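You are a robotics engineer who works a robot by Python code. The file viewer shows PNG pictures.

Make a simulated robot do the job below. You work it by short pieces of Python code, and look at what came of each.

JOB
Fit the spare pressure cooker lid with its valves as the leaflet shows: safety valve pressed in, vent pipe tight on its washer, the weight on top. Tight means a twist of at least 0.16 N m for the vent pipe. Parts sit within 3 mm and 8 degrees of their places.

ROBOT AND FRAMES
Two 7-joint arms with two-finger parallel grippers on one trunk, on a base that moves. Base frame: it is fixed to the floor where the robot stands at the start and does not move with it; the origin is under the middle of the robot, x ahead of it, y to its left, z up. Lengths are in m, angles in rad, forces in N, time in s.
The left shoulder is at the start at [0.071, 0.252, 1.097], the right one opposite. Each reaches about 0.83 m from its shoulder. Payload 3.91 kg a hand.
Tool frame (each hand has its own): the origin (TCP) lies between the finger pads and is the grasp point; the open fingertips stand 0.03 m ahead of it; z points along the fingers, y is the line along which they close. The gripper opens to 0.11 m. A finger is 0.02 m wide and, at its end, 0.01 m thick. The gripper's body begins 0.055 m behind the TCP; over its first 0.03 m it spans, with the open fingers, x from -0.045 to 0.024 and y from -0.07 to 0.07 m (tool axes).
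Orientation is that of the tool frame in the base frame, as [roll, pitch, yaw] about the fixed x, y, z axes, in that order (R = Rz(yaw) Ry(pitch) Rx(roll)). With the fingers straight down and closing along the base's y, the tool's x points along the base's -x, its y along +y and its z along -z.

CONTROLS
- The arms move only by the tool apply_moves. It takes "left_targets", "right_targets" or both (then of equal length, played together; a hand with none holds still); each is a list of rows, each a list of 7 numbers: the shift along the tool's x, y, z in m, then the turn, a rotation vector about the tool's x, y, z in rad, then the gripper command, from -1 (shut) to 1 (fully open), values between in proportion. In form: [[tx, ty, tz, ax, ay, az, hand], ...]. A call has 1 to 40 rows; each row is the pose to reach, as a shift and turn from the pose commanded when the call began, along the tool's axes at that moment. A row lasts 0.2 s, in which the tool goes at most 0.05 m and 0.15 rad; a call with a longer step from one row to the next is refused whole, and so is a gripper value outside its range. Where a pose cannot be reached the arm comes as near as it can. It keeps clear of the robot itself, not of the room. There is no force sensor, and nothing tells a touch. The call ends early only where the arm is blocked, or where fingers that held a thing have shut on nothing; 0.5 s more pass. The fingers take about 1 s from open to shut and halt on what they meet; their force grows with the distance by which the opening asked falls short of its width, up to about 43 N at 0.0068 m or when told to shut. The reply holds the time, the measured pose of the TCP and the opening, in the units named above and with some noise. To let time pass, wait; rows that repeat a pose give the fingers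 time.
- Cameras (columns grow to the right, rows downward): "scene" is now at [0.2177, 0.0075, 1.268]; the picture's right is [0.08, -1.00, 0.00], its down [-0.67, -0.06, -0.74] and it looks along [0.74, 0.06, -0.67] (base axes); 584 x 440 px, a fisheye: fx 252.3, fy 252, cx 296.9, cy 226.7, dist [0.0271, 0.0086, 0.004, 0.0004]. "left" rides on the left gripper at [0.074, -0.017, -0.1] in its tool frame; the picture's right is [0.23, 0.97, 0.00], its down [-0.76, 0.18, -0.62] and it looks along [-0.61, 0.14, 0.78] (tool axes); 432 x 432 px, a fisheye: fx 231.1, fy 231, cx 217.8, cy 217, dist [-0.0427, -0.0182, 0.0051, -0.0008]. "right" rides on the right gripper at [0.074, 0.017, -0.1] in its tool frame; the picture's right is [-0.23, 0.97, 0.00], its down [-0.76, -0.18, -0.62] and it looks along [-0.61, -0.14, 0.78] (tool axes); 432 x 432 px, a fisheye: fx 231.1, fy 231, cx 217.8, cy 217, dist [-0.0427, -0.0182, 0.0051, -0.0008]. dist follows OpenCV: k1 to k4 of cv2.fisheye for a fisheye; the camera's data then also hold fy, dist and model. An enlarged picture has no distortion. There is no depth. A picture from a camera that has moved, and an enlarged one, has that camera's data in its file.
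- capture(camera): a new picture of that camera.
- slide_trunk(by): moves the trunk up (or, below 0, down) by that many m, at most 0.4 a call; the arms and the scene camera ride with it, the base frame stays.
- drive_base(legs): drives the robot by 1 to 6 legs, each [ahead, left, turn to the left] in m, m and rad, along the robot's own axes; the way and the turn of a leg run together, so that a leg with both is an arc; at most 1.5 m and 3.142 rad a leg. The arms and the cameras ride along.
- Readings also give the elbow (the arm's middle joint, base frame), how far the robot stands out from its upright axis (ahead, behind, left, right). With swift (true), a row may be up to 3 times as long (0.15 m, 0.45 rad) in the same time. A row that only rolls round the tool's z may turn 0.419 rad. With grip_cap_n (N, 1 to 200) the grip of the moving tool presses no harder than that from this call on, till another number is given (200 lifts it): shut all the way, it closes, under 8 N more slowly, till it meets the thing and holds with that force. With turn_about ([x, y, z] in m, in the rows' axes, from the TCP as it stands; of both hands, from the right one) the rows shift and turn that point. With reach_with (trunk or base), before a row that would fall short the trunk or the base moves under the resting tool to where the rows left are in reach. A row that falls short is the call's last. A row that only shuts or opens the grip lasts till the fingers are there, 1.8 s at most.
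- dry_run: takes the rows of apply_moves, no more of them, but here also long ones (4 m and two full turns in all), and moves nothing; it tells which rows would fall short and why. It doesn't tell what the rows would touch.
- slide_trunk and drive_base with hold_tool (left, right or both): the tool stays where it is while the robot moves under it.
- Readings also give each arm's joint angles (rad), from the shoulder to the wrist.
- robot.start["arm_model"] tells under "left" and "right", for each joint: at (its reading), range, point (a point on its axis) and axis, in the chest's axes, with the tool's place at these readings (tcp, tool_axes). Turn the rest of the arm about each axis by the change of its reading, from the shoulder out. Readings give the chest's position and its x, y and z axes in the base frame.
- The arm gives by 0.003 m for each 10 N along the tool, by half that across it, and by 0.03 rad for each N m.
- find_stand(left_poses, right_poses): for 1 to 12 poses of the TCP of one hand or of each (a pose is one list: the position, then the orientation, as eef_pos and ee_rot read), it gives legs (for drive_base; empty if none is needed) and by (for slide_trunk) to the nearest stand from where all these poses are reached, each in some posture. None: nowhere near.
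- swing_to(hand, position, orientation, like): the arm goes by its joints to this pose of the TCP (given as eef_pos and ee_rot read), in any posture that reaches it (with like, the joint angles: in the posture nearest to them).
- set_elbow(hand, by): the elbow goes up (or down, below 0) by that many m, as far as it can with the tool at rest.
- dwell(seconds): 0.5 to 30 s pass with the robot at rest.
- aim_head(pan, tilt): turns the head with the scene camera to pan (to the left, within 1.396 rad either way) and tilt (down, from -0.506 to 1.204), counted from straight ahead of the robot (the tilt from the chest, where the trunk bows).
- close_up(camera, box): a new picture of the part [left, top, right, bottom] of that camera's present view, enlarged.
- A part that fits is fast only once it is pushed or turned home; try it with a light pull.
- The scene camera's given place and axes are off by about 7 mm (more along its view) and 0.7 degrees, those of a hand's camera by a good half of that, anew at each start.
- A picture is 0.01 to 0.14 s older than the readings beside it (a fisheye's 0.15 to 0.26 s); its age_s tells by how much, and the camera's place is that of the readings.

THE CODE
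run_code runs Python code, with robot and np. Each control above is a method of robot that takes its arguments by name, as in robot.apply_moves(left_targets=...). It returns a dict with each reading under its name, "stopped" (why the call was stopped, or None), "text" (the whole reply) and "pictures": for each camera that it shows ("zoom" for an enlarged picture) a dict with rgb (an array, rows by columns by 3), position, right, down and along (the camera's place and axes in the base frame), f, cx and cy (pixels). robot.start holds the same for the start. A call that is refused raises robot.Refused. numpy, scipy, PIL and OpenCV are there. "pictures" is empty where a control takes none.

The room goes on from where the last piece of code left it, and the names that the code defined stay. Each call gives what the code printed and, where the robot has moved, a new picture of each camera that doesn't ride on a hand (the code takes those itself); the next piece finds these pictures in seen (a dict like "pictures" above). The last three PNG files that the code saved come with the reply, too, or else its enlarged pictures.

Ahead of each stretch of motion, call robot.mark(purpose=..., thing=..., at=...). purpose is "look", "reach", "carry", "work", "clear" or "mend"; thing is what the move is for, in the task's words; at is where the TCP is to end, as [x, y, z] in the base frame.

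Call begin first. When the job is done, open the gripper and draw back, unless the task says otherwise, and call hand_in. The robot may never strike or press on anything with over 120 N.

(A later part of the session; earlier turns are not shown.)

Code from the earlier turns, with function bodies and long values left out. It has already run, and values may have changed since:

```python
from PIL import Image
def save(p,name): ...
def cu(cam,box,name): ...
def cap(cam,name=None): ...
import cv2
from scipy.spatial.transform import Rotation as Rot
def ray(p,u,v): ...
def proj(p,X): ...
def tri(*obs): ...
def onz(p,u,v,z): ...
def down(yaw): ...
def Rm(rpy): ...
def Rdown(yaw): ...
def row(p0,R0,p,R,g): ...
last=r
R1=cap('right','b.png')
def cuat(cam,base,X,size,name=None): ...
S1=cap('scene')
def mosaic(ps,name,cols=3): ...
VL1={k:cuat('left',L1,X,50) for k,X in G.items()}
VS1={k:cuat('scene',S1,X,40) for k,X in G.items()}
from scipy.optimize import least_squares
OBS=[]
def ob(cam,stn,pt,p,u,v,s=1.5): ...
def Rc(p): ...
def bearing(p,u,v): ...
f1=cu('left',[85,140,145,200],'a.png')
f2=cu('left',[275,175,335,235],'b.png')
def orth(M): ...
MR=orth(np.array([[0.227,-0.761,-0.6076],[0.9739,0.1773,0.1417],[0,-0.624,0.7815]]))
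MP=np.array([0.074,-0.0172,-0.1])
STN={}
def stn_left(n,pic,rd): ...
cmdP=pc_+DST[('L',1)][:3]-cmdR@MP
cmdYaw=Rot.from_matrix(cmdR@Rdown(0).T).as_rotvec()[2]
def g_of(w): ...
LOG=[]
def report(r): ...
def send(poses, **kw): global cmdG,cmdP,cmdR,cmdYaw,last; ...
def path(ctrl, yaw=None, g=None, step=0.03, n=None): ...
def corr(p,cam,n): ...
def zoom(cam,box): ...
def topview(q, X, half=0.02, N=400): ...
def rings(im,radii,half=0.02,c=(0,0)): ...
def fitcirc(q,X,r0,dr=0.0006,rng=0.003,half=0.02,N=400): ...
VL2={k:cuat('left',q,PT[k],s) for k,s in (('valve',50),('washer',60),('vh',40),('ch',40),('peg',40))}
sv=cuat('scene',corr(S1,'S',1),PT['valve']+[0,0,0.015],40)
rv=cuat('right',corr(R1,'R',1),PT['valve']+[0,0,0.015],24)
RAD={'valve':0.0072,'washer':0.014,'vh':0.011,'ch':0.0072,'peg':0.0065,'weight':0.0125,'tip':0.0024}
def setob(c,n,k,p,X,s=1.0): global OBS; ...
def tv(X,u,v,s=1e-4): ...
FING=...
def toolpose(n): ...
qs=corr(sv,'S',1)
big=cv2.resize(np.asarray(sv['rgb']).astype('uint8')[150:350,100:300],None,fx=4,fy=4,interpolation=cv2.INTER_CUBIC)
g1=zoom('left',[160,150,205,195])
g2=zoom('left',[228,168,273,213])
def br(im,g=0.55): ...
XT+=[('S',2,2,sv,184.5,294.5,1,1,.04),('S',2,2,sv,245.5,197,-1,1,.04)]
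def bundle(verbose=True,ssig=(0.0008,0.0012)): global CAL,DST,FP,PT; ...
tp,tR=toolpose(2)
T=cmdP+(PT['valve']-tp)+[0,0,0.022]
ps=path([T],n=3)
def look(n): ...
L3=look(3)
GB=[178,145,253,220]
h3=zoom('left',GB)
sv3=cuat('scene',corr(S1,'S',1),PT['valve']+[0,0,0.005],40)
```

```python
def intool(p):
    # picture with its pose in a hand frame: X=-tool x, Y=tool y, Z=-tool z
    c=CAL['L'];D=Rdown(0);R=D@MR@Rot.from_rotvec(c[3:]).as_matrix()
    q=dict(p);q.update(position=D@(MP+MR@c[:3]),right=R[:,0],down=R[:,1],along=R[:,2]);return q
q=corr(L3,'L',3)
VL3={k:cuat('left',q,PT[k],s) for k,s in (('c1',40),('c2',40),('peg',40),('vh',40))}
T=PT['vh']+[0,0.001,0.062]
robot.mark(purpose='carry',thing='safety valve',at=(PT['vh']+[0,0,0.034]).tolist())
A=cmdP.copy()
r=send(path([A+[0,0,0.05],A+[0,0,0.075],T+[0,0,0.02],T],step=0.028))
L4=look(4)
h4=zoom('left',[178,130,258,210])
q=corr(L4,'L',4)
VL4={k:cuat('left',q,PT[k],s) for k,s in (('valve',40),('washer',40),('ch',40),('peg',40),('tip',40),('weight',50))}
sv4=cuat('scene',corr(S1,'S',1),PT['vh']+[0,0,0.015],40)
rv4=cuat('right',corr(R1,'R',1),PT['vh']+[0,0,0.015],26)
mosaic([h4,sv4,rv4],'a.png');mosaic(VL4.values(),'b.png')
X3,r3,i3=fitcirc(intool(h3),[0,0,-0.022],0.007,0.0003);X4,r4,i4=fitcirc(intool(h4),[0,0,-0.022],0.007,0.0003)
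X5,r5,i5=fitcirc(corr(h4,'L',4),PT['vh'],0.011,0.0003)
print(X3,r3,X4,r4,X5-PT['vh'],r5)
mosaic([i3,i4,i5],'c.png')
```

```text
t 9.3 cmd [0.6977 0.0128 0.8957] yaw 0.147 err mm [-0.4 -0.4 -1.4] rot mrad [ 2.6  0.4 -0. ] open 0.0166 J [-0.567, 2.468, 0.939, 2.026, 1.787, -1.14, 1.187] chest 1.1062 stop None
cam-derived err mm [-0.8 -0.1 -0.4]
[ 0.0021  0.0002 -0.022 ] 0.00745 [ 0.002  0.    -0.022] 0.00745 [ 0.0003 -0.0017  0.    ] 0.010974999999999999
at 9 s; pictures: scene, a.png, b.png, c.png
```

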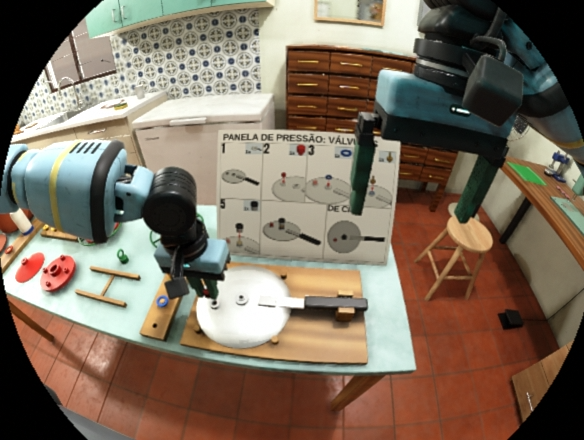

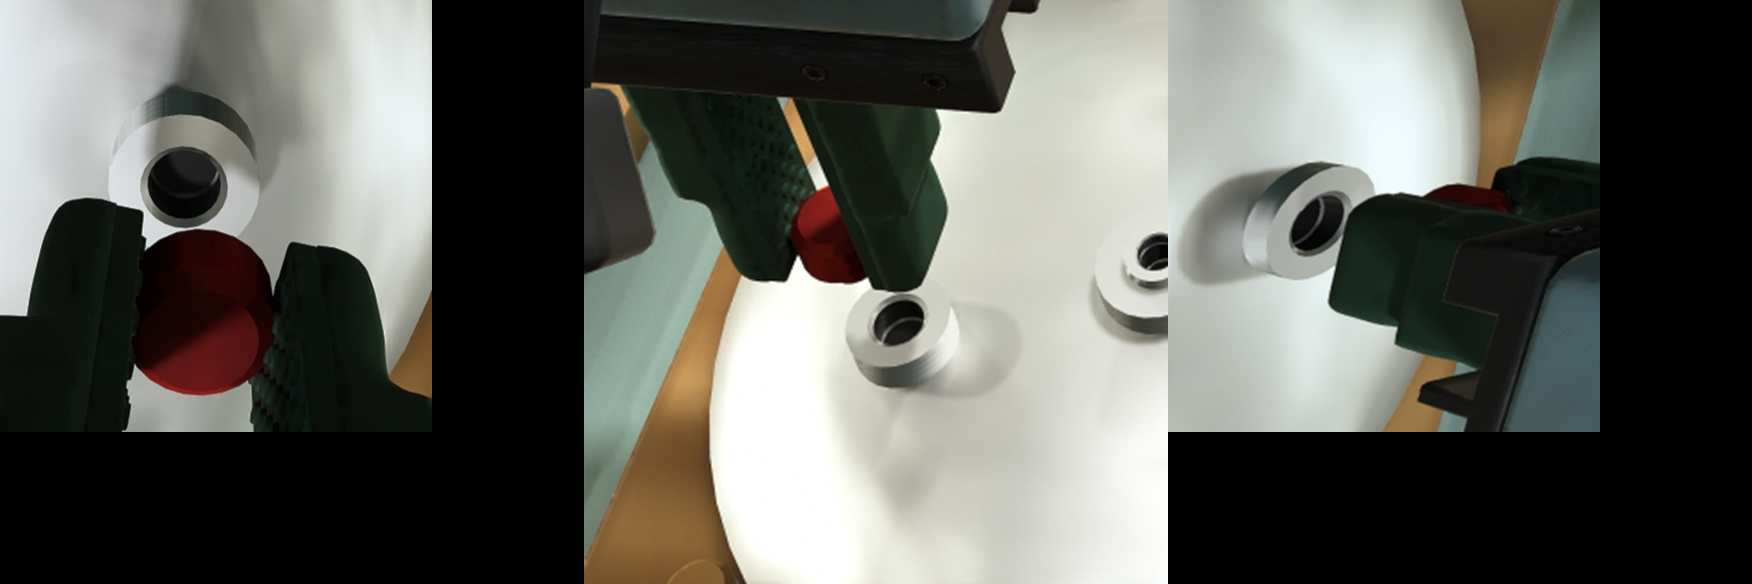

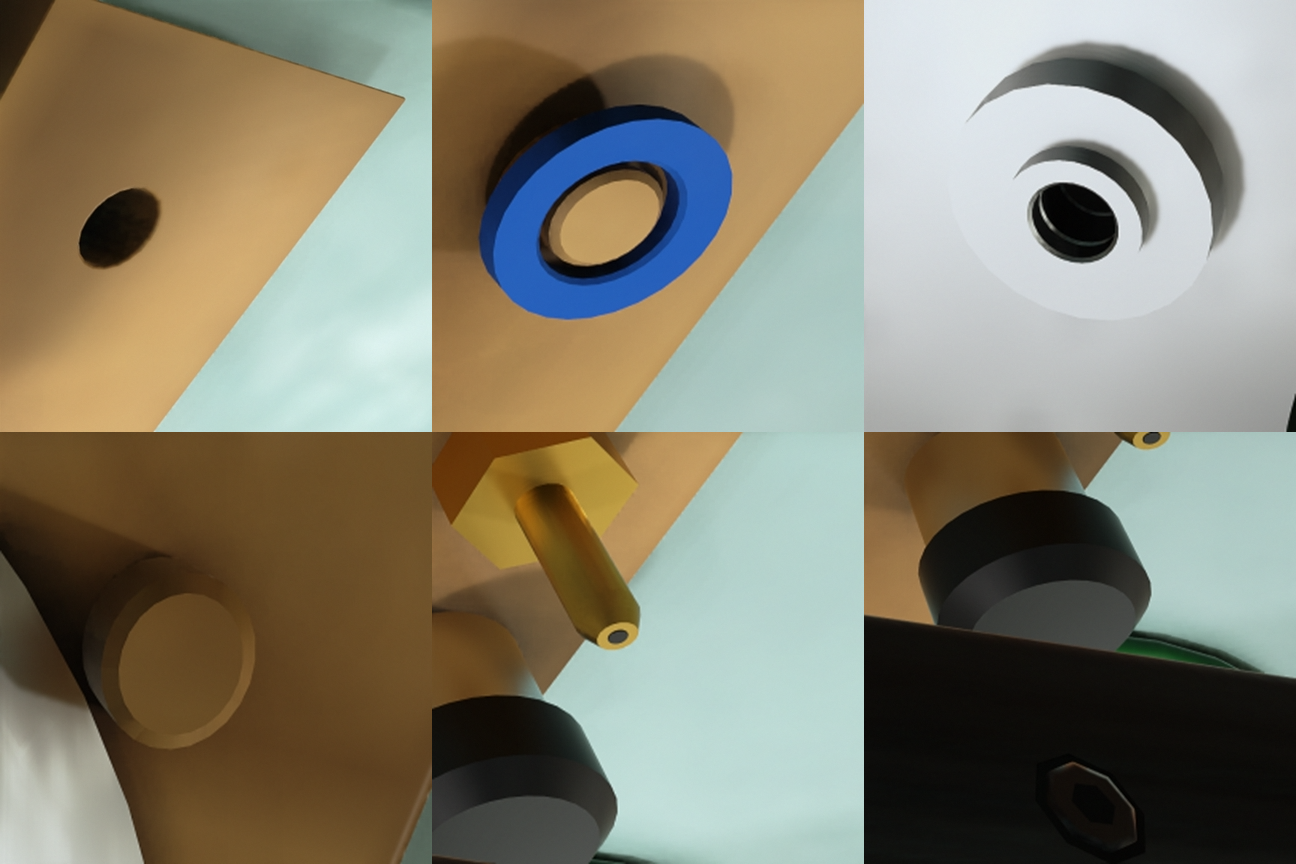

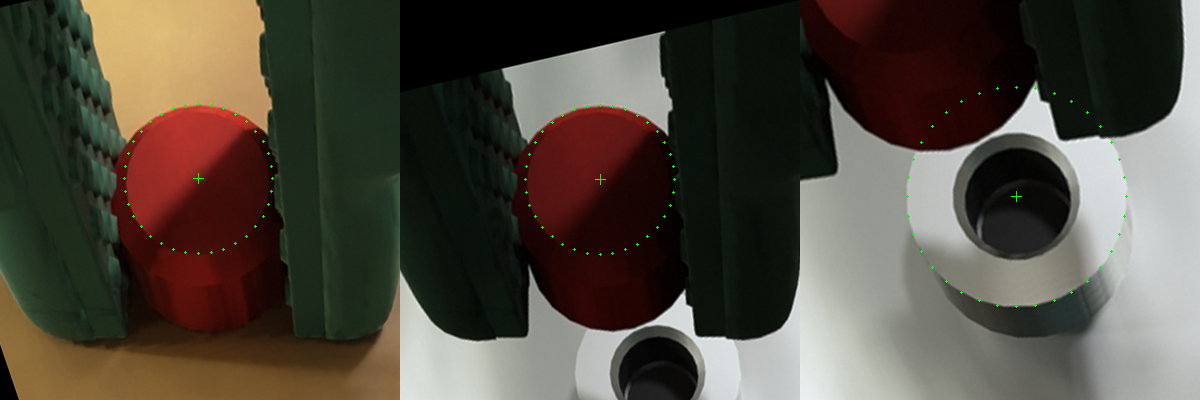

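```python
RAD.update(valve=0.007,washer=0.0135,ch=0.00475,peg=0.006,weight=0.0125)
def addcirc(c,n,k,p,r0=None,rng=0.004,dr=0.0003):
    X,r_,im=fitcirc(corr(p,c,n),PT[k],r0 or RAD[k],dr,rng);print(k,c,n,np.round((X-PT[k])*1000,2),round(r_*1000,2))
    setob(c,n,k,p,X);return im
ims=[addcirc('L',4,'vh',h4)]+[addcirc('L',4,k,VL4[k]) for k in ('washer','ch','peg')]+[addcirc('L',3,'peg',VL3['peg']),addcirc('L',2,'peg',VL2['peg'])]
ob('L',4,'tip',VL4['tip'],617-432,636-432,1);ob('L',4,'c1',VL4['valve'],406,98)
mosaic(ims,'a.png');mosaic(VL3.values(),'b.png',2)
mosaic([br(topview(intool(h3),[0,0,-0.022],0.0125,500)),br(topview(intool(h4),[0,0,-0.022],0.0125,500)),br(topview(intool(h4),[0,0,-0.034],0.0125,500))],'c.png')
```

```text
vh L 4 [ 0.3  -1.67  0.  ] 10.97
washer L 4 [ 0.55 -2.02  0.  ] 13.5
ch L 4 [-0.08 -1.3   0.  ] 4.38
peg L 4 [ 0.48 -1.63  0.  ] 5.6
peg L 3 [ 2.92 -1.5   0.  ] 5.8
peg L 2 [ 0.18 -0.13  0.  ] 5.63
at 9 s; pictures: a.png, b.png, c.png
```

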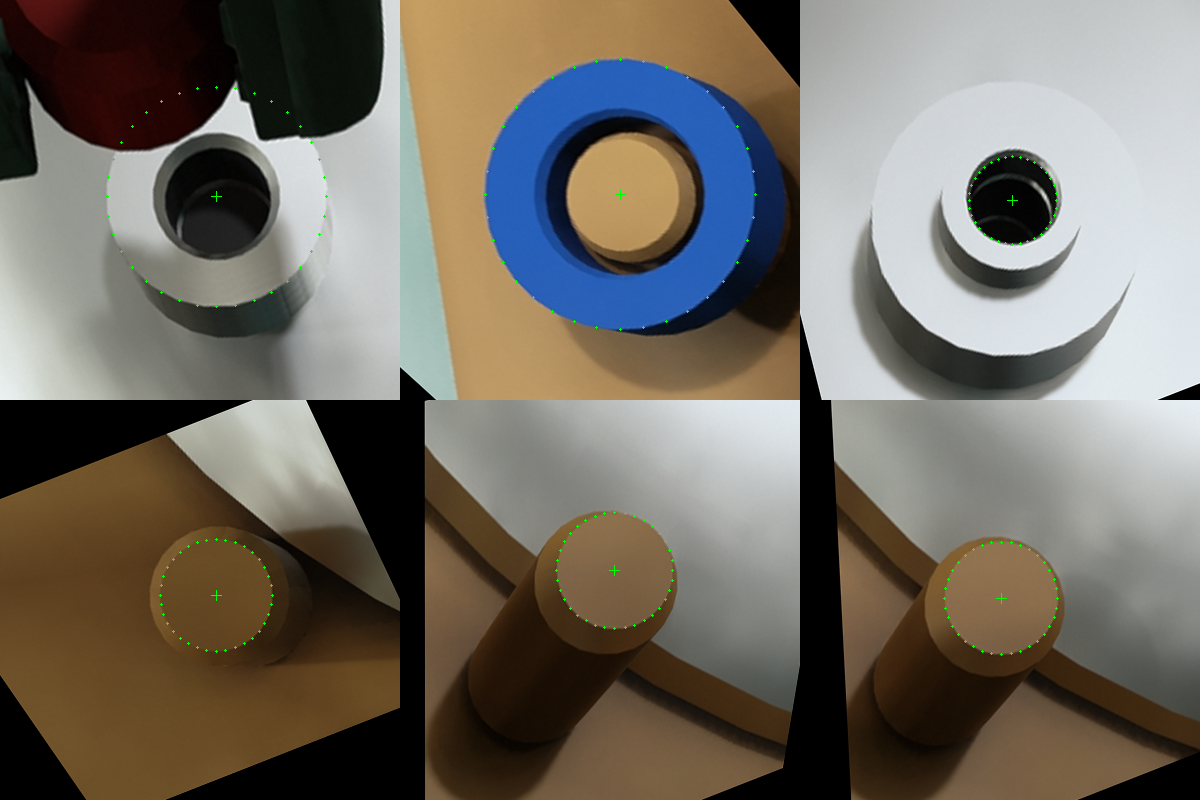

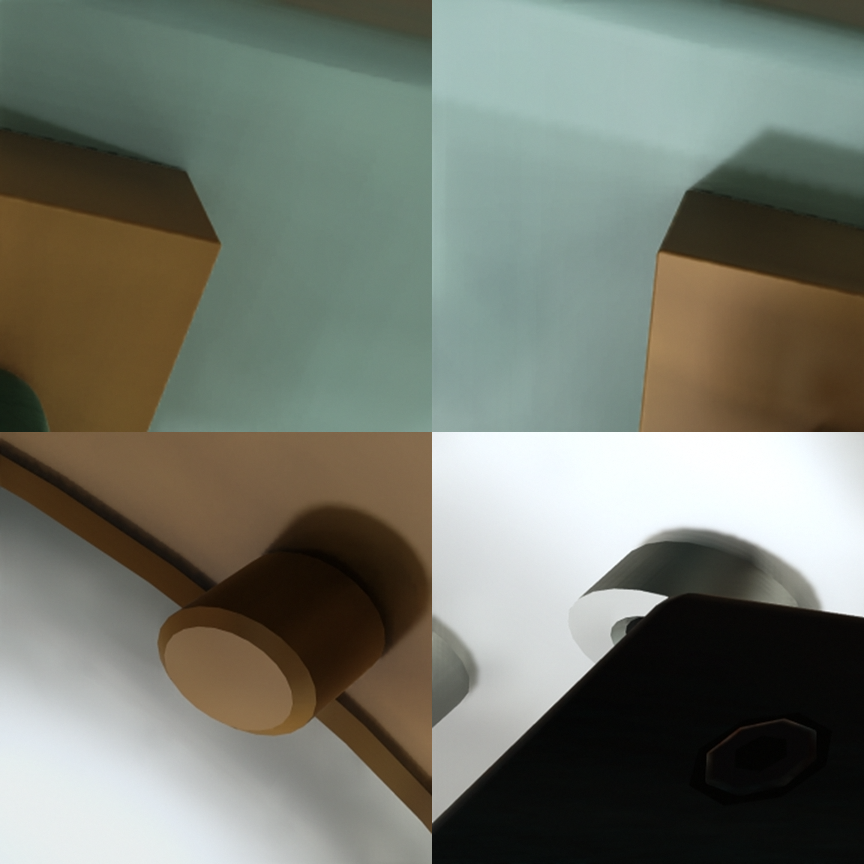

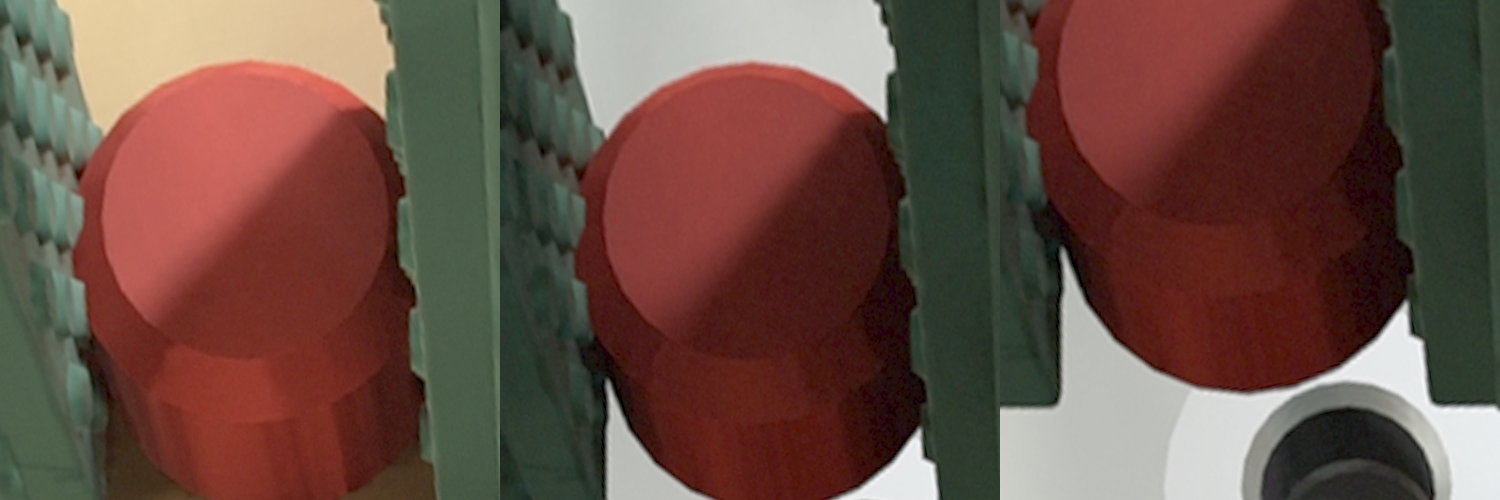

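```python
RAD['peg']=0.0056
setob('L',4,'ch',VL4['ch'],tv(PT['ch'],214,196))
u,v=proj(intool(h3),[0.0016,0.00022,-0.022]);ob('L',3,'valve',h3,u,v,3)
ob('L',3,'c1',VL3['c1'],221,244);ob('L',3,'c1l',VL3['c1'],186,170);ob('L',3,'c2',VL3['c2'],657-432,251);ob('L',3,'c2l',VL3['c2'],688-432,189)
bundle()
tp3,tR3=toolpose(3);vt=tR3.T@(PT['valve']-tp3);print('valve in tool',vt,'err3',tp3-LOG[1][0])
tp,tR=toolpose(4);print('err4',tp-cmdP,'hole in tool',tR.T@(PT['vh']-tp))
vb=tp+tR@(vt+[0,0,0.012]);print('shift',PT['vh']-vb)
```

```text
res ('R', 1, 'weight') [1.4506 4.8909]
  xt [0.786  2.8883]
  xt [1.7319 2.6397]
  fing [-1.0714  3.8661]
chi2 119.26322371948244 dof 144
L [ 0.0014 -0.0002  0.0049  0.0027  0.0018  0.0019] [0.0004 0.0005 0.0007 0.0026 0.0023 0.0016]
R [-0.0006 -0.0017 -0.0025  0.003   0.0069 -0.0012] [0.0016 0.0018 0.0019 0.0033 0.0031 0.0028]
S [-0.004  -0.002   0.006   0.0025  0.0083 -0.0078] [0.0017 0.0018 0.0015 0.0032 0.003  0.0022]
fp [-0.0002  0.0008 -0.0001] [0.0001 0.0002 0.0005]
('L', 0) [-0.0007  0.      0.     -0.0001  0.0006 -0.0002]
('L', 1) [ 0.0002  0.0004 -0.0005  0.0004 -0.0002 -0.0005]
('L', 2) [ 0.0009 -0.0012  0.002  -0.0006 -0.0005 -0.0004]
('L', 3) [-0.     -0.0007 -0.0024 -0.0001  0.0003  0.0002]
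('L', 4) [-0.0003  0.0013  0.0009  0.0008 -0.0001  0.0001]
c1 [0.5854 0.1498 0.8127] [0.0005 0.0005 0.0009]
c1l [0.5856 0.1499 0.7961] [0.0006 0.0005 0.001 ]
c2 [0.5947 0.0904 0.8122] [0.0005 0.0005 0.0009]
c2l [0.5947 0.0907 0.7965] [0.0006 0.0005 0.0009]
c3 [0.821  0.125  0.8144] [0.0012 0.0009 0.0015]
ch [ 0.7256 -0.0369  0.836 ] [0.0006 0.0006 0.001 ]
peg [0.6382 0.0274 0.825 ] [0.0005 0.0005 0.0009]
tip [0.7288 0.1415 0.8494] [0.0006 0.0005 0.0009]
valve [0.6146 0.1239 0.824 ] [0.0005 0.0005 0.0009]
vh [0.6978 0.0117 0.8343] [0.0006 0.0005 0.0009]
washer [0.6692 0.1323 0.8246] [0.0005 0.0005 0.0009]
weight [0.7727 0.157  0.8476] [0.0007 0.0006 0.0011]
valve in tool [-0.0004 -0.      0.0201] err3 [ 0.0002 -0.0017 -0.0016]
err4 [-0.0009  0.0012  0.    ] hole in tool [-0.0007 -0.0026  0.0614]
shift [ 0.0007 -0.0025 -0.0293]
at 9 s; pictures: none, as the robot has not moved
```

```python
T=cmdP+(PT['vh']-vb)+[0,0,0.0115]
r=send(path([np.r_[T[:2],T[2]+0.008],T],n=3))
L5=look(5);q=corr(L5,'L',5)
def locate(n,q,keys):
    V={k:cuat('left',q,PT[k],44) for k in keys}
    return V,[addcirc('L',n,k,V[k],dr=0.00012 if k=='ch' else 0.0003) for k in keys]
VL5,ims=locate(5,q,('peg','washer','ch'))
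h5=zoom('left',[178,130,258,210])
sv5=cuat('scene',corr(S1,'S',1),PT['vh']+[0,0,0.01],40)
rv5=cuat('right',corr(R1,'R',1),PT['vh']+[0,0,0.01],26)
mosaic([br(h5['rgb'],.7),sv5,rv5],'a.png');mosaic(ims,'b.png')
bundle(False)
tp,tR=toolpose(5);print('err',tp-cmdP,'hole in tool',tR.T@(PT['vh']-tp))
vb=tp+tR@(vt+[0,0,0.012]);print('shift',PT['vh']-vb)
```

```text
t 10.1 cmd [0.6984 0.0103 0.8778] yaw 0.147 err mm [-1.3  0.1  0.1] rot mrad [ 2.6  0.4 -0. ] open 0.0166 J [-0.648, 2.459, 0.983, 2.018, 1.724, -1.154, 1.211] chest 1.1069 stop None
cam-derived err mm [ 0.6 -0.5 -0.8]
peg L 5 [-1.67 -0.28  0.  ] 5.58
washer L 5 [-1.95 -1.23  0.  ] 13.4
ch L 5 [-2.4  0.4  0. ] 4.68
err [ 0.0009 -0.0003  0.0006] hole in tool [0.0015 0.0018 0.0444]
shift [-0.0021  0.0015 -0.0123]
at 10 s; pictures: scene, a.png, b.png
```

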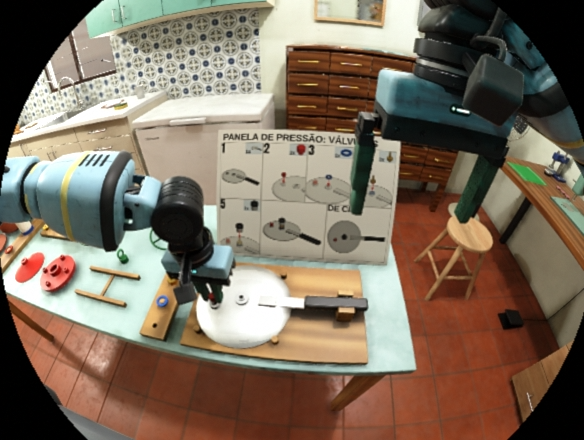

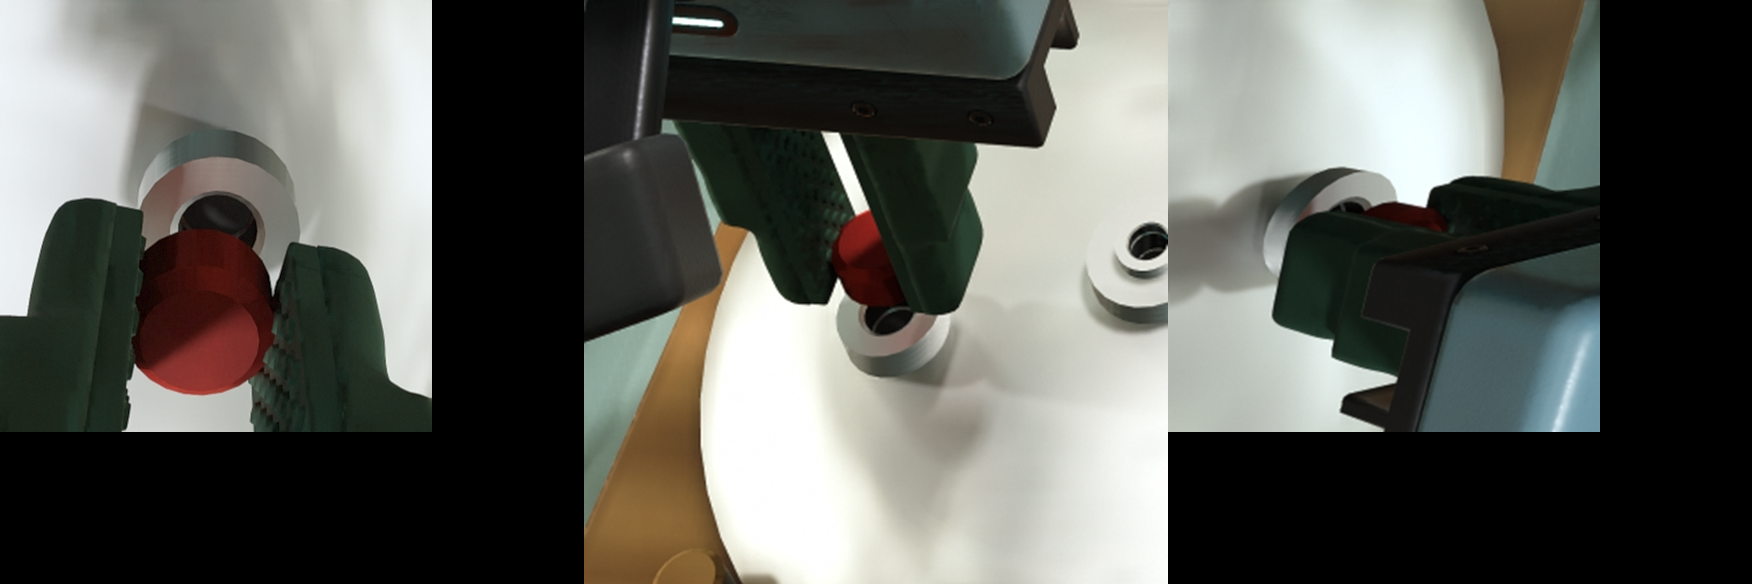

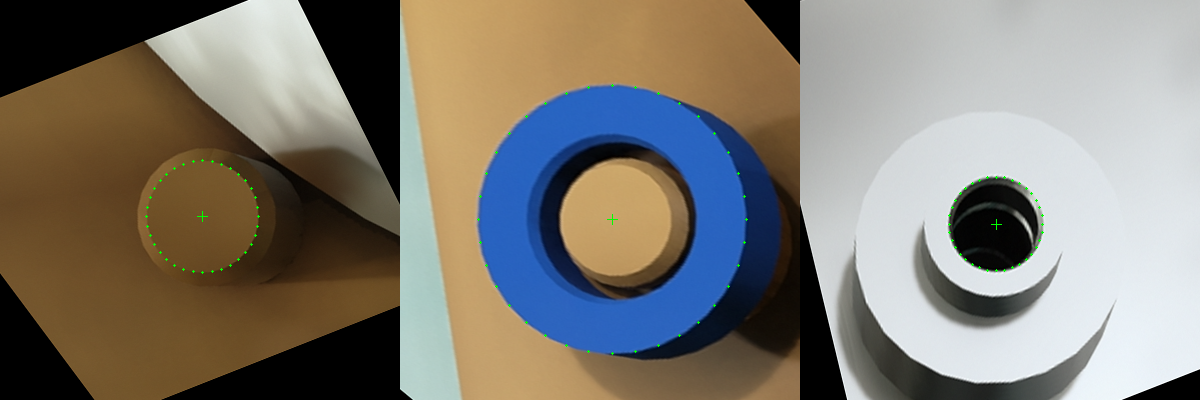

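```python
AM=robot.start['arm_model']['left']
def fk(J):
    R=np.eye(3);t=np.zeros(3)
    for a0,j,pt_,ax in zip(AM['at'],J,AM['point'],AM['axis']):
        ax=np.array(ax)/np.linalg.norm(ax);Q=Rot.from_rotvec(ax*(j-a0)).as_matrix();pt_=np.array(pt_)
        t=t+R@(pt_-Q@pt_);R=R@Q
    return R@np.array(AM['tcp'])+t,R@np.array(AM['tool_axes']).T
CP=np.mean([l[2]['chest position'] for l in LOG],0);CA=orth(np.mean([l[2]['chest axes'] for l in LOG],0).T)
for c,y,rd in LOG: print(np.round((CP+CA@fk(rd['left_joint angles'])[0]-c)*1000,1),rd['chest position'],rd['robot x, y, heading'])
print([ (p['age_s'],p['position']) for p in (L5,h5,*VL5.values())])
h5b=zoom('left',[178,130,258,210]);print(h5b['age_s'],h5b['position'])
for h in (h5,h5b):
    X,r_,im=fitcirc(intool(h),[0,0,-0.0444],0.011,0.0004);print(X,r_)
mosaic([h5,h5b,im],'a.png')
```

```text
[-1.1 -0.3 -0.5] [0.3261, -0.2358, 1.1067] [0.2738, -0.2385, 0.143]
[-1.  -1.1  0.3] [0.3259, -0.2361, 1.1068] [0.2738, -0.2385, 0.143]
[-1.  -0.5 -0.8] [0.3263, -0.2357, 1.1062] [0.2738, -0.2385, 0.143]
[-0.9 -0.5 -0.8] [0.3261, -0.2358, 1.1069] [0.2738, -0.2385, 0.143]
[(0.208, array([ 0.6284, -0.0183,  0.977 ])), (0.208, array([ 0.6284, -0.0183,  0.977 ])), (0.208, array([ 0.6284, -0.0183,  0.977 ])), (0.208, array([ 0.6284, -0.0183,  0.977 ])), (0.208, array([ 0.6284, -0.0183,  0.977 ]))]
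0.208 [ 0.6284 -0.0183  0.977 ]
[-0.0016  0.0018 -0.0444] 0.01095
[-0.0017  0.0018 -0.0444] 0.010849999999999999
at 10 s; pictures: a.png
```

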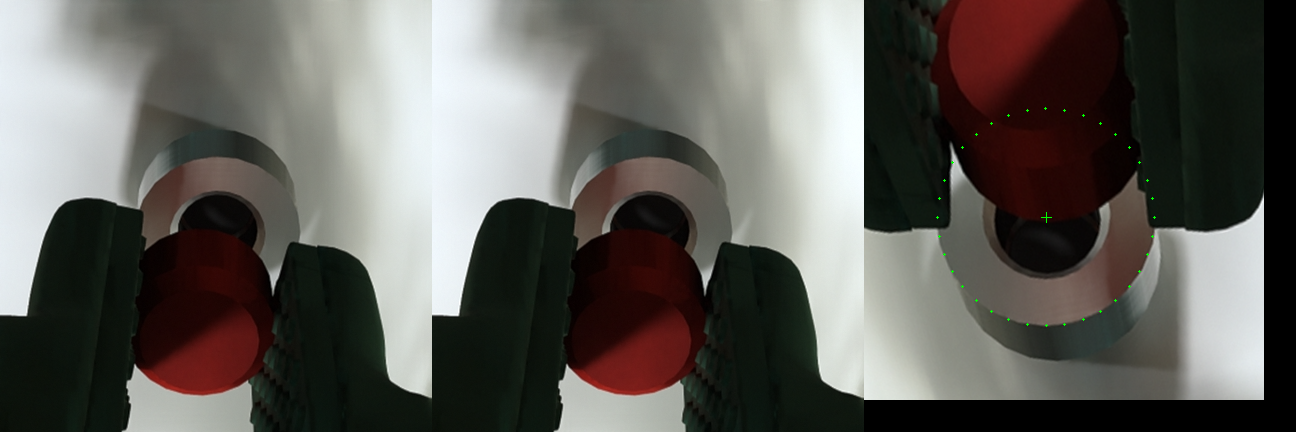

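```python
last=robot.dwell(seconds=0.5);report(last)
L6=look(6);q=corr(L6,'L',6)
VL6,ims=locate(6,q,('peg','washer','ch'))
h6=zoom('left',[178,130,258,210])
X,r_,im=fitcirc(intool(h6),[0,0,-0.0444],0.011,0.0004);print(X,r_)
bundle(False)
tp,tR=toolpose(6);print('err',tp-cmdP,'hole in tool',tR.T@(PT['vh']-tp))
vb=tp+tR@(vt+[0,0,0.012]);print('shift',PT['vh']-vb)
mosaic([h5,h6,im],'a.png')
```

```text
t 10.6 cmd [0.6984 0.0103 0.8778] yaw 0.147 err mm [-1.5  0.1  0.3] rot mrad [ 2.6  0.4 -0. ] open 0.0166 J [-0.646, 2.459, 0.983, 2.018, 1.724, -1.154, 1.211] chest 1.1068 stop None
cam-derived err mm [ 0.3 -0.5 -0.6]
peg L 6 [-1.52  1.35  0.  ] 5.68
washer L 6 [-1.1  2.8  0. ] 13.73
ch L 6 [-0.35  0.6   0.  ] 4.78
[-0.0004  0.0029 -0.0444] 0.011075
err [ 0.0007 -0.0009 -0.0016] hole in tool [0.0015 0.0026 0.0419]
shift [-0.0023  0.0023 -0.0098]
at 11 s; pictures: scene, a.png
```

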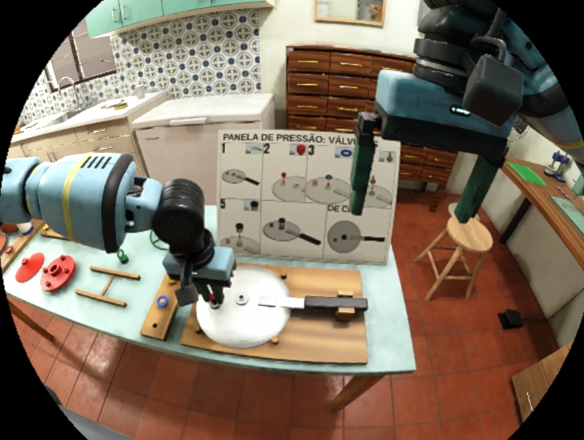

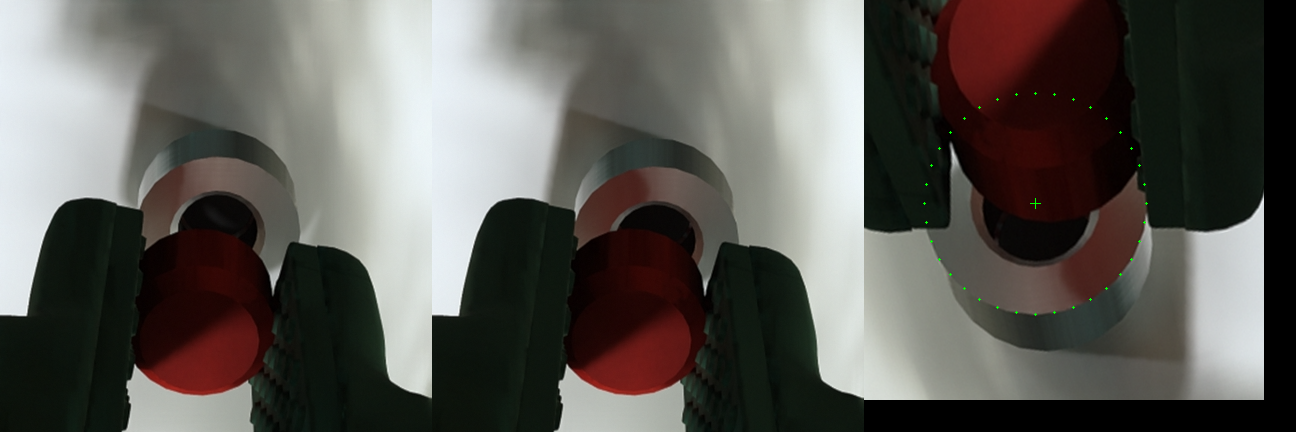

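```python
import inspect
SS={('L',2):0.003,('L',4):0.003,('L',5):0.003,('L',0):0.0012,('L',1):0.0012}
def stn_rest(n,pic,rd,c):
    R=orth(Rc(pic)+Rm(rd['left_ee_rot'])@MR);STN[('L',n)]=(c+R@MR.T@MP,R);SS[('L',n)]=0.0005
stn_rest(3,L3,LOG[1][2],LOG[1][0]);stn_rest(6,L6,last,cmdP)
def bundle(verbose=True):
    global PT,CAL,DST,FP
    names=sorted({o[2] for o in OBS if len({(q[0],q[1]) for q in OBS if q[2]==o[2]})>1})
    obs=[o for o in OBS if o[2] in names]
    bs=[bearing(o[3],o[4],o[5]) for o in obs]
    xb=[bearing(*o[3:6]) for o in XT]
    keys=sorted({(o[0],o[1]) for o in obs})
    X0=[PT[n] if n in PT else tri(*[(o[3],o[4],o[5]) for o in obs if o[2]==n])[0] for n in names]
    x0=np.r_[np.zeros(18+6*len(keys)+3),np.ravel(X0)]
    def unpack(x):
        cal={c:x[6*i:6*i+6] for i,c in enumerate('LRS')}
        ds={k:x[18+6*i:24+6*i] for i,k in enumerate(keys)}
        j=18+6*len(keys)
        return cal,ds,x[j:j+3],dict(zip(names,x[j+3:].reshape(-1,3)))
    def res(x,rep=False):
        cal,ds,fp,pts=unpack(x);out=[];poses={};tool={}
        Rcal={c:Rot.from_rotvec(cal[c][3:]).as_matrix() for c in cal}
        Rd=Rot.from_rotvec([ds[k][3:] for k in keys]).as_matrix()
        for k,D in zip(keys,Rd):
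            p,R=STN[k];c=cal[k[0]];d=ds[k];R=D@R
            poses[k]=(p+d[:3]+R@c[:3],R@Rcal[k[0]])
            if k[0]=='L': tool[k[1]]=(p+d[:3]-R@MR.T@MP,R@MR.T)
        for o,b in zip(obs,bs):
            p,R=poses[(o[0],o[1])];c=R.T@(pts[o[2]]-p)
            e=(c[:2]/c[2]-b[:2]/b[2])*o[3]['f'];out+=list(e/o[6])
            if rep and np.abs(e).max()>2.5*o[6]: print('  res',o[:3],e)
        fpt=lambda sx,sy,op:np.array([sx*(0.01+fp[0]),sy*(op/2+fp[1]),0.03+fp[2]])
        for o,b in zip(XT,xb):
            p,R=poses[o[:2]];tp,tR=tool[o[2]];c=R.T@(tp+tR@fpt(*o[6:])-p)
            e=(c[:2]/c[2]-b[:2]/b[2])*o[3]['f'];out+=list(e/3)
        c=cal['L'];p=MP+MR@c[:3];R=MR@Rcal['L']
        for b,sx,sy,op in FING:
            q=R.T@(fpt(sx,sy,op)-p)
            e=(q[:2]/q[2]-b[:2]/b[2])*1250;out+=list(e/2.5)
        out+=list(fp/[0.001,0.001,0.0005])
        for c,s in (('L',0.6),('R',0.6),('S',1)):
            out+=list(cal[c][:3]/(s*np.array([0.005,0.005,0.007])))+list(cal[c][3:]/(s*0.009))
        for k in keys: out+=list(ds[k][:3]/SS.get(k,0.001))+list(ds[k][3:]/(0.0012 if SS.get(k,0)<0.002 else 0.003))
        return np.array(out)
    s=least_squares(res,x0,x_scale=0.001,max_nfev=6)
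    CAL,DST,FP,PT=unpack(s.x)
    if verbose:
        res(s.x,True);print('chi2',2*s.cost,'dof',len(s.fun)-len(x0),'L',CAL['L'])
        for n in names: print(n,PT[n])
bundle()
tp3,tR3=toolpose(3);vt=tR3.T@(PT['valve']-tp3);print('valve in tool',vt,'err3',tp3-LOG[1][0])
tp,tR=toolpose(6);vb=tp+tR@(vt+[0,0,0.012]);sh=PT['vh']-vb;print('err6',tp-cmdP,'shift',sh)
def look(n,wait=True,loose=False):
    global last
    if wait: last=robot.dwell(seconds=0.5)
    p=cap('left');stn_rest(n,p,last,cmdP)
    e=CP+CA@fk(last['left_joint angles'])[0]-cmdP
    if loose: SS[('L',n)]=0.004;STN[('L',n)]=(STN[('L',n)][0]+e+[0.001,0.0006,0.0005],STN[('L',n)][1])
    print('fk err',np.round(e*1000,1));return p
assert np.abs(sh-[-0.0023,0.0023,-0.0098]).max()<0.001
Tv=cmdP+sh
robot.mark(purpose='work',thing='safety valve',at=Tv.tolist())
r=send([(np.r_[Tv[:2],cmdP[2]],cmdYaw,-1)]+[(Tv+[0,0,d],cmdYaw,-1) for d in (0.008,0.005,0.002,-0.001,-0.004,-0.006)])
L7=look(7,loose=True)
VL7,ims=locate(7,corr(L7,'L',7),('peg','washer','ch'))
h7=zoom('left',[178,130,258,210])
bundle(False);tp,tR=toolpose(7);print('err',tp-cmdP,'hole in tool',tR.T@(PT['vh']-tp))
sv7=cuat('scene',corr(S1,'S',1),PT['vh']+[0,0,0.01],40)
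mosaic([br(h6['rgb'],.7),br(h7['rgb'],.7),sv7],'a.png');mosaic(ims,'b.png')
```

```text
res ('R', 1, 'weight') [1.3241 4.6939]
chi2 92.03372208279531 dof 156 L [ 0.0016 -0.0001  0.0049  0.0022  0.0006  0.0024]
c1 [0.585  0.1506 0.8147]
c1l [0.5851 0.1507 0.7983]
c2 [0.5941 0.0915 0.8141]
c2l [0.5941 0.0918 0.7985]
c3 [0.8196 0.1257 0.8164]
ch [ 0.7245 -0.0356  0.8379]
peg [0.6374 0.0286 0.8269]
tip [0.7278 0.1422 0.8514]
valve [0.614  0.1248 0.8259]
vh [0.6968 0.0129 0.8362]
washer [0.6684 0.1331 0.8266]
weight [0.7715 0.1576 0.8496]
valve in tool [-0.0001 -0.      0.0195] err3 [-0.0002 -0.0007 -0.0002]
err6 [ 0.0005  0.0002 -0.0001] shift [-0.0021  0.0024 -0.01  ]
t 12.2 cmd [0.6963 0.0127 0.8619] yaw 0.147 err mm [-0.2  0.   5. ] rot mrad [ 2.9 -1.6  2. ] open 0.0166 J [-0.661, 2.456, 0.965, 2.023, 1.698, -1.134, 1.218] chest 1.1063 stop None
fk err [-0.7  0.5  4.2]
peg L 7 [0.2 0.4 0. ] 5.6
washer L 7 [-0.03  0.02  0.  ] 13.42
ch L 7 [-0.4   1.05  0.  ] 4.7
err [-0.      0.0003  0.0056] hole in tool [-0.0005 -0.0002  0.0312]
at 13 s; pictures: scene, a.png, b.png
```

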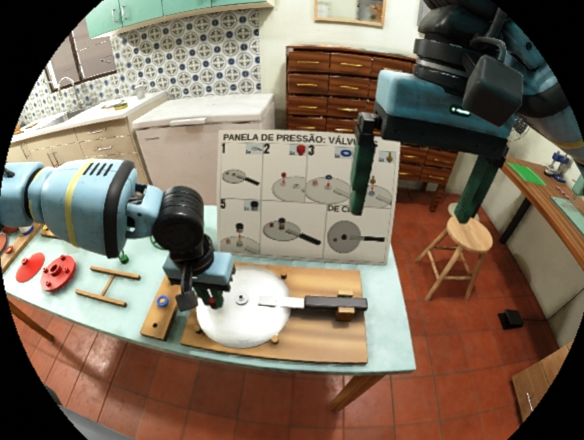

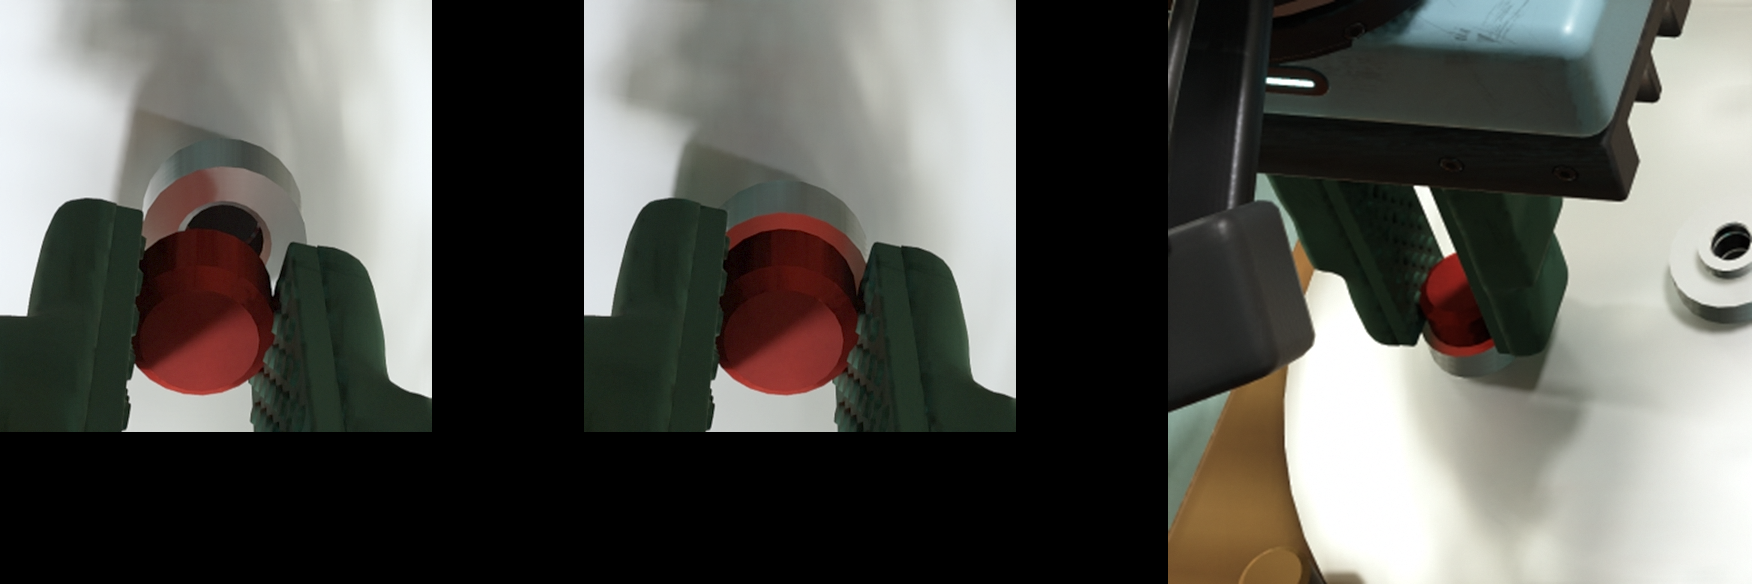

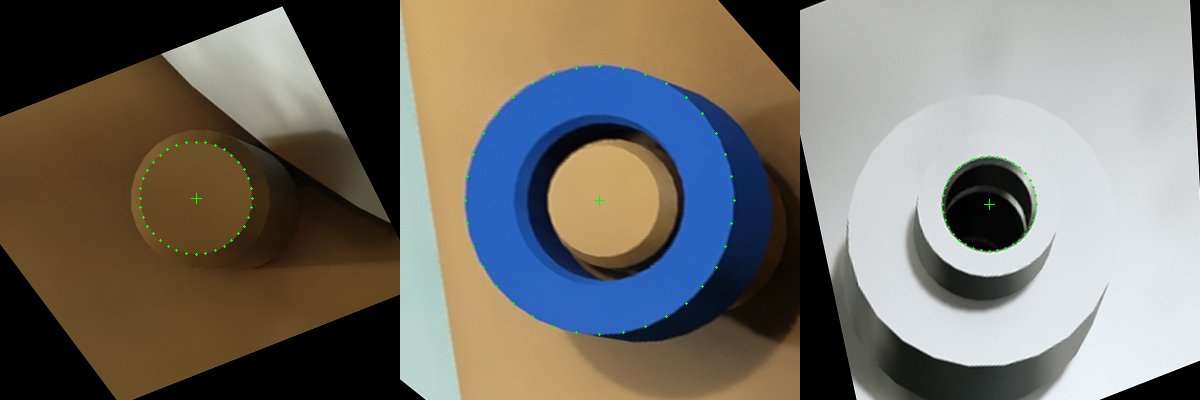

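```python
OBS[:]=[o for o in OBS if o[:2]!=('L',7)]
bundle(False)
r=send([(Tv+[0,0,d],cmdYaw,-1) for d in (-0.009,-0.010,-0.007,-0.002,0.001,0.0025)])
L8=look(8,loose=True)
h8=zoom('left',[178,130,258,210])
q=corr(L8,'L',8)
for k in ('peg','washer','ch'):
    X,r_,im=fitcirc(corr(cuat('left',q,PT[k],44),'L',8),PT[k],RAD[k],0.00015);print(k,(X-PT[k])*1000)
sv8=cuat('scene',corr(S1,'S',1),PT['vh']+[0,0,0.01],40)
mosaic([br(h7['rgb'],.7),br(h8['rgb'],.7),sv7,sv8],'a.png',2)
print(sv7['cx'],sv7['cy'],sv8['cx'],sv8['cy'])
```

```text
t 14.2 cmd [0.6963 0.0127 0.8704] yaw 0.147 err mm [-0.7  0.  -1.2] rot mrad [4.4 1.7 2. ] open 0.0166 J [-0.653, 2.456, 0.963, 2.025, 1.707, -1.136, 1.216] chest 1.1076 stop None
fk err [-1.5 -0.  -1.4]
peg [-0.575 -0.275  0.   ]
washer [-0.625 -0.025  0.   ]
ch [0.475 0.15  0.   ]
1062.7 -391.4 1062.7 -391.4
at 15 s; pictures: scene, a.png
```

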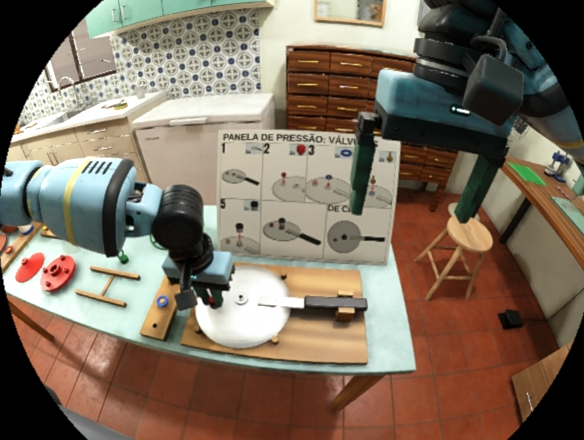

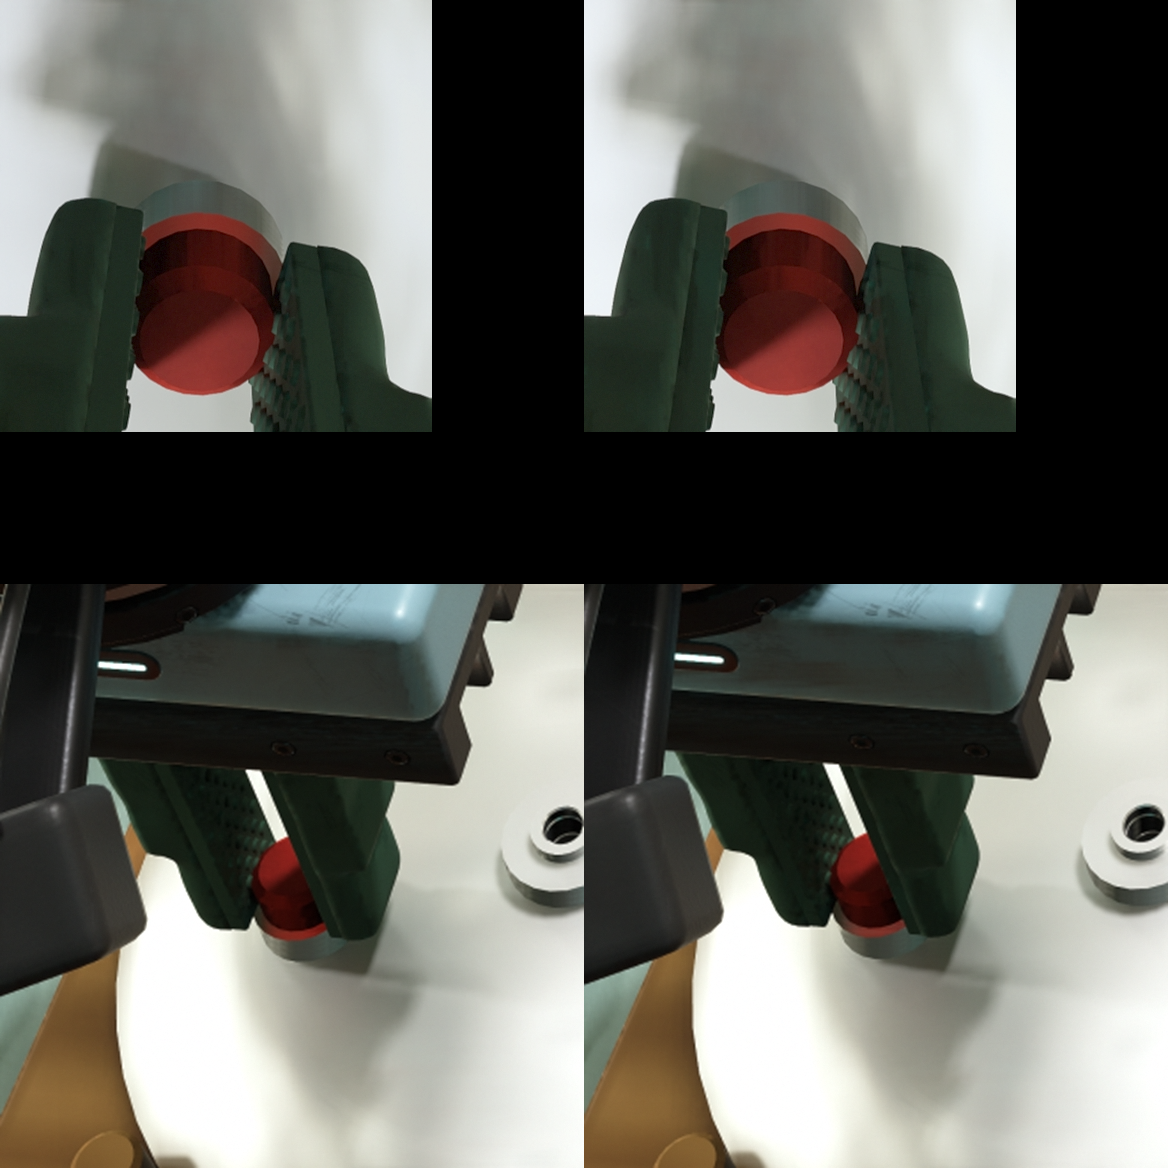

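```python
def overlay(q,circs,scale=2,g=0.7):
    im=cv2.resize(br(q['rgb'],g),None,fx=scale,fy=scale,interpolation=cv2.INTER_CUBIC)
    for X,r in circs:
        for a in np.radians(np.arange(0,360,8)):
            u,v=(proj(q,np.array(X)+[r*np.cos(a),r*np.sin(a),0])+0.5)*scale-0.5
            cv2.circle(im,(int(round(u)),int(round(v))),1,(0,255,0),-1)
    return im
Z=np.array([0,0,1.])
w=PT['washer'];c=PT['ch'];wt=PT['weight']
cw=[(w,0.0135),(w-0.004*Z,0.0135),(w,0.0085)];cc=[(c,0.0072),(c-0.0035*Z,0.0072),(c-0.0035*Z,0.0137)]
cwt=[(wt,0.0125),(wt-0.004*Z,0.0165),(wt-0.016*Z,0.0165),(wt-0.035*Z,0.014)]
mosaic([overlay(corr(VL2['washer'],'L',2),cw),overlay(corr(VL6['washer'],'L',6),cw),overlay(corr(VL2['ch'],'L',2),cc),overlay(corr(VL6['ch'],'L',6),cc)],'a.png',2)
mosaic([overlay(corr(VL4['weight'],'L',4),cwt),overlay(corr(VS1['weight'],'S',1),cwt,1.5)],'b.png',2)
a=corr(VL1['pipe'],'L',1);b=corr(VS1['pipe'],'S',1);d=corr(VL4['tip'],'L',4)
print('hex corner',tri((a,1063-864,203),(d,592-432,437-432)),tri((a,1104-864,249),(d,637-432,486-432)),tri((a,1006-864,220),(d,495-432,458-432)),tri((a,996-864,286),(d,452-432,524-432)))
print('bracket',tri((corr(VL1['ch'],'L',1),1010-864,633-432),(corr(VS1['ch'],'S',1),1598-1168,950-584)),tri((corr(VL1['ch'],'L',1),1027-864,710-432),(corr(VS1['ch'],'S',1),1615-1168,864-584)))
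```

```text
hex corner (array([0.7154, 0.1406, 0.8263]), [0.0, 0.0]) (array([0.7201, 0.1517, 0.8267]), [0.0001, 0.0001]) (array([0.7228, 0.1302, 0.8269]), [0.0001, 0.0001]) (array([0.7352, 0.1322, 0.8266]), [0.0001, 0.0001])
bracket (array([ 0.7196, -0.0721,  0.834 ]), [0.0001, 0.0001]) (array([ 0.7402, -0.0688,  0.8348]), [0.0001, 0.0001])
at 15 s; pictures: a.png, b.png
```

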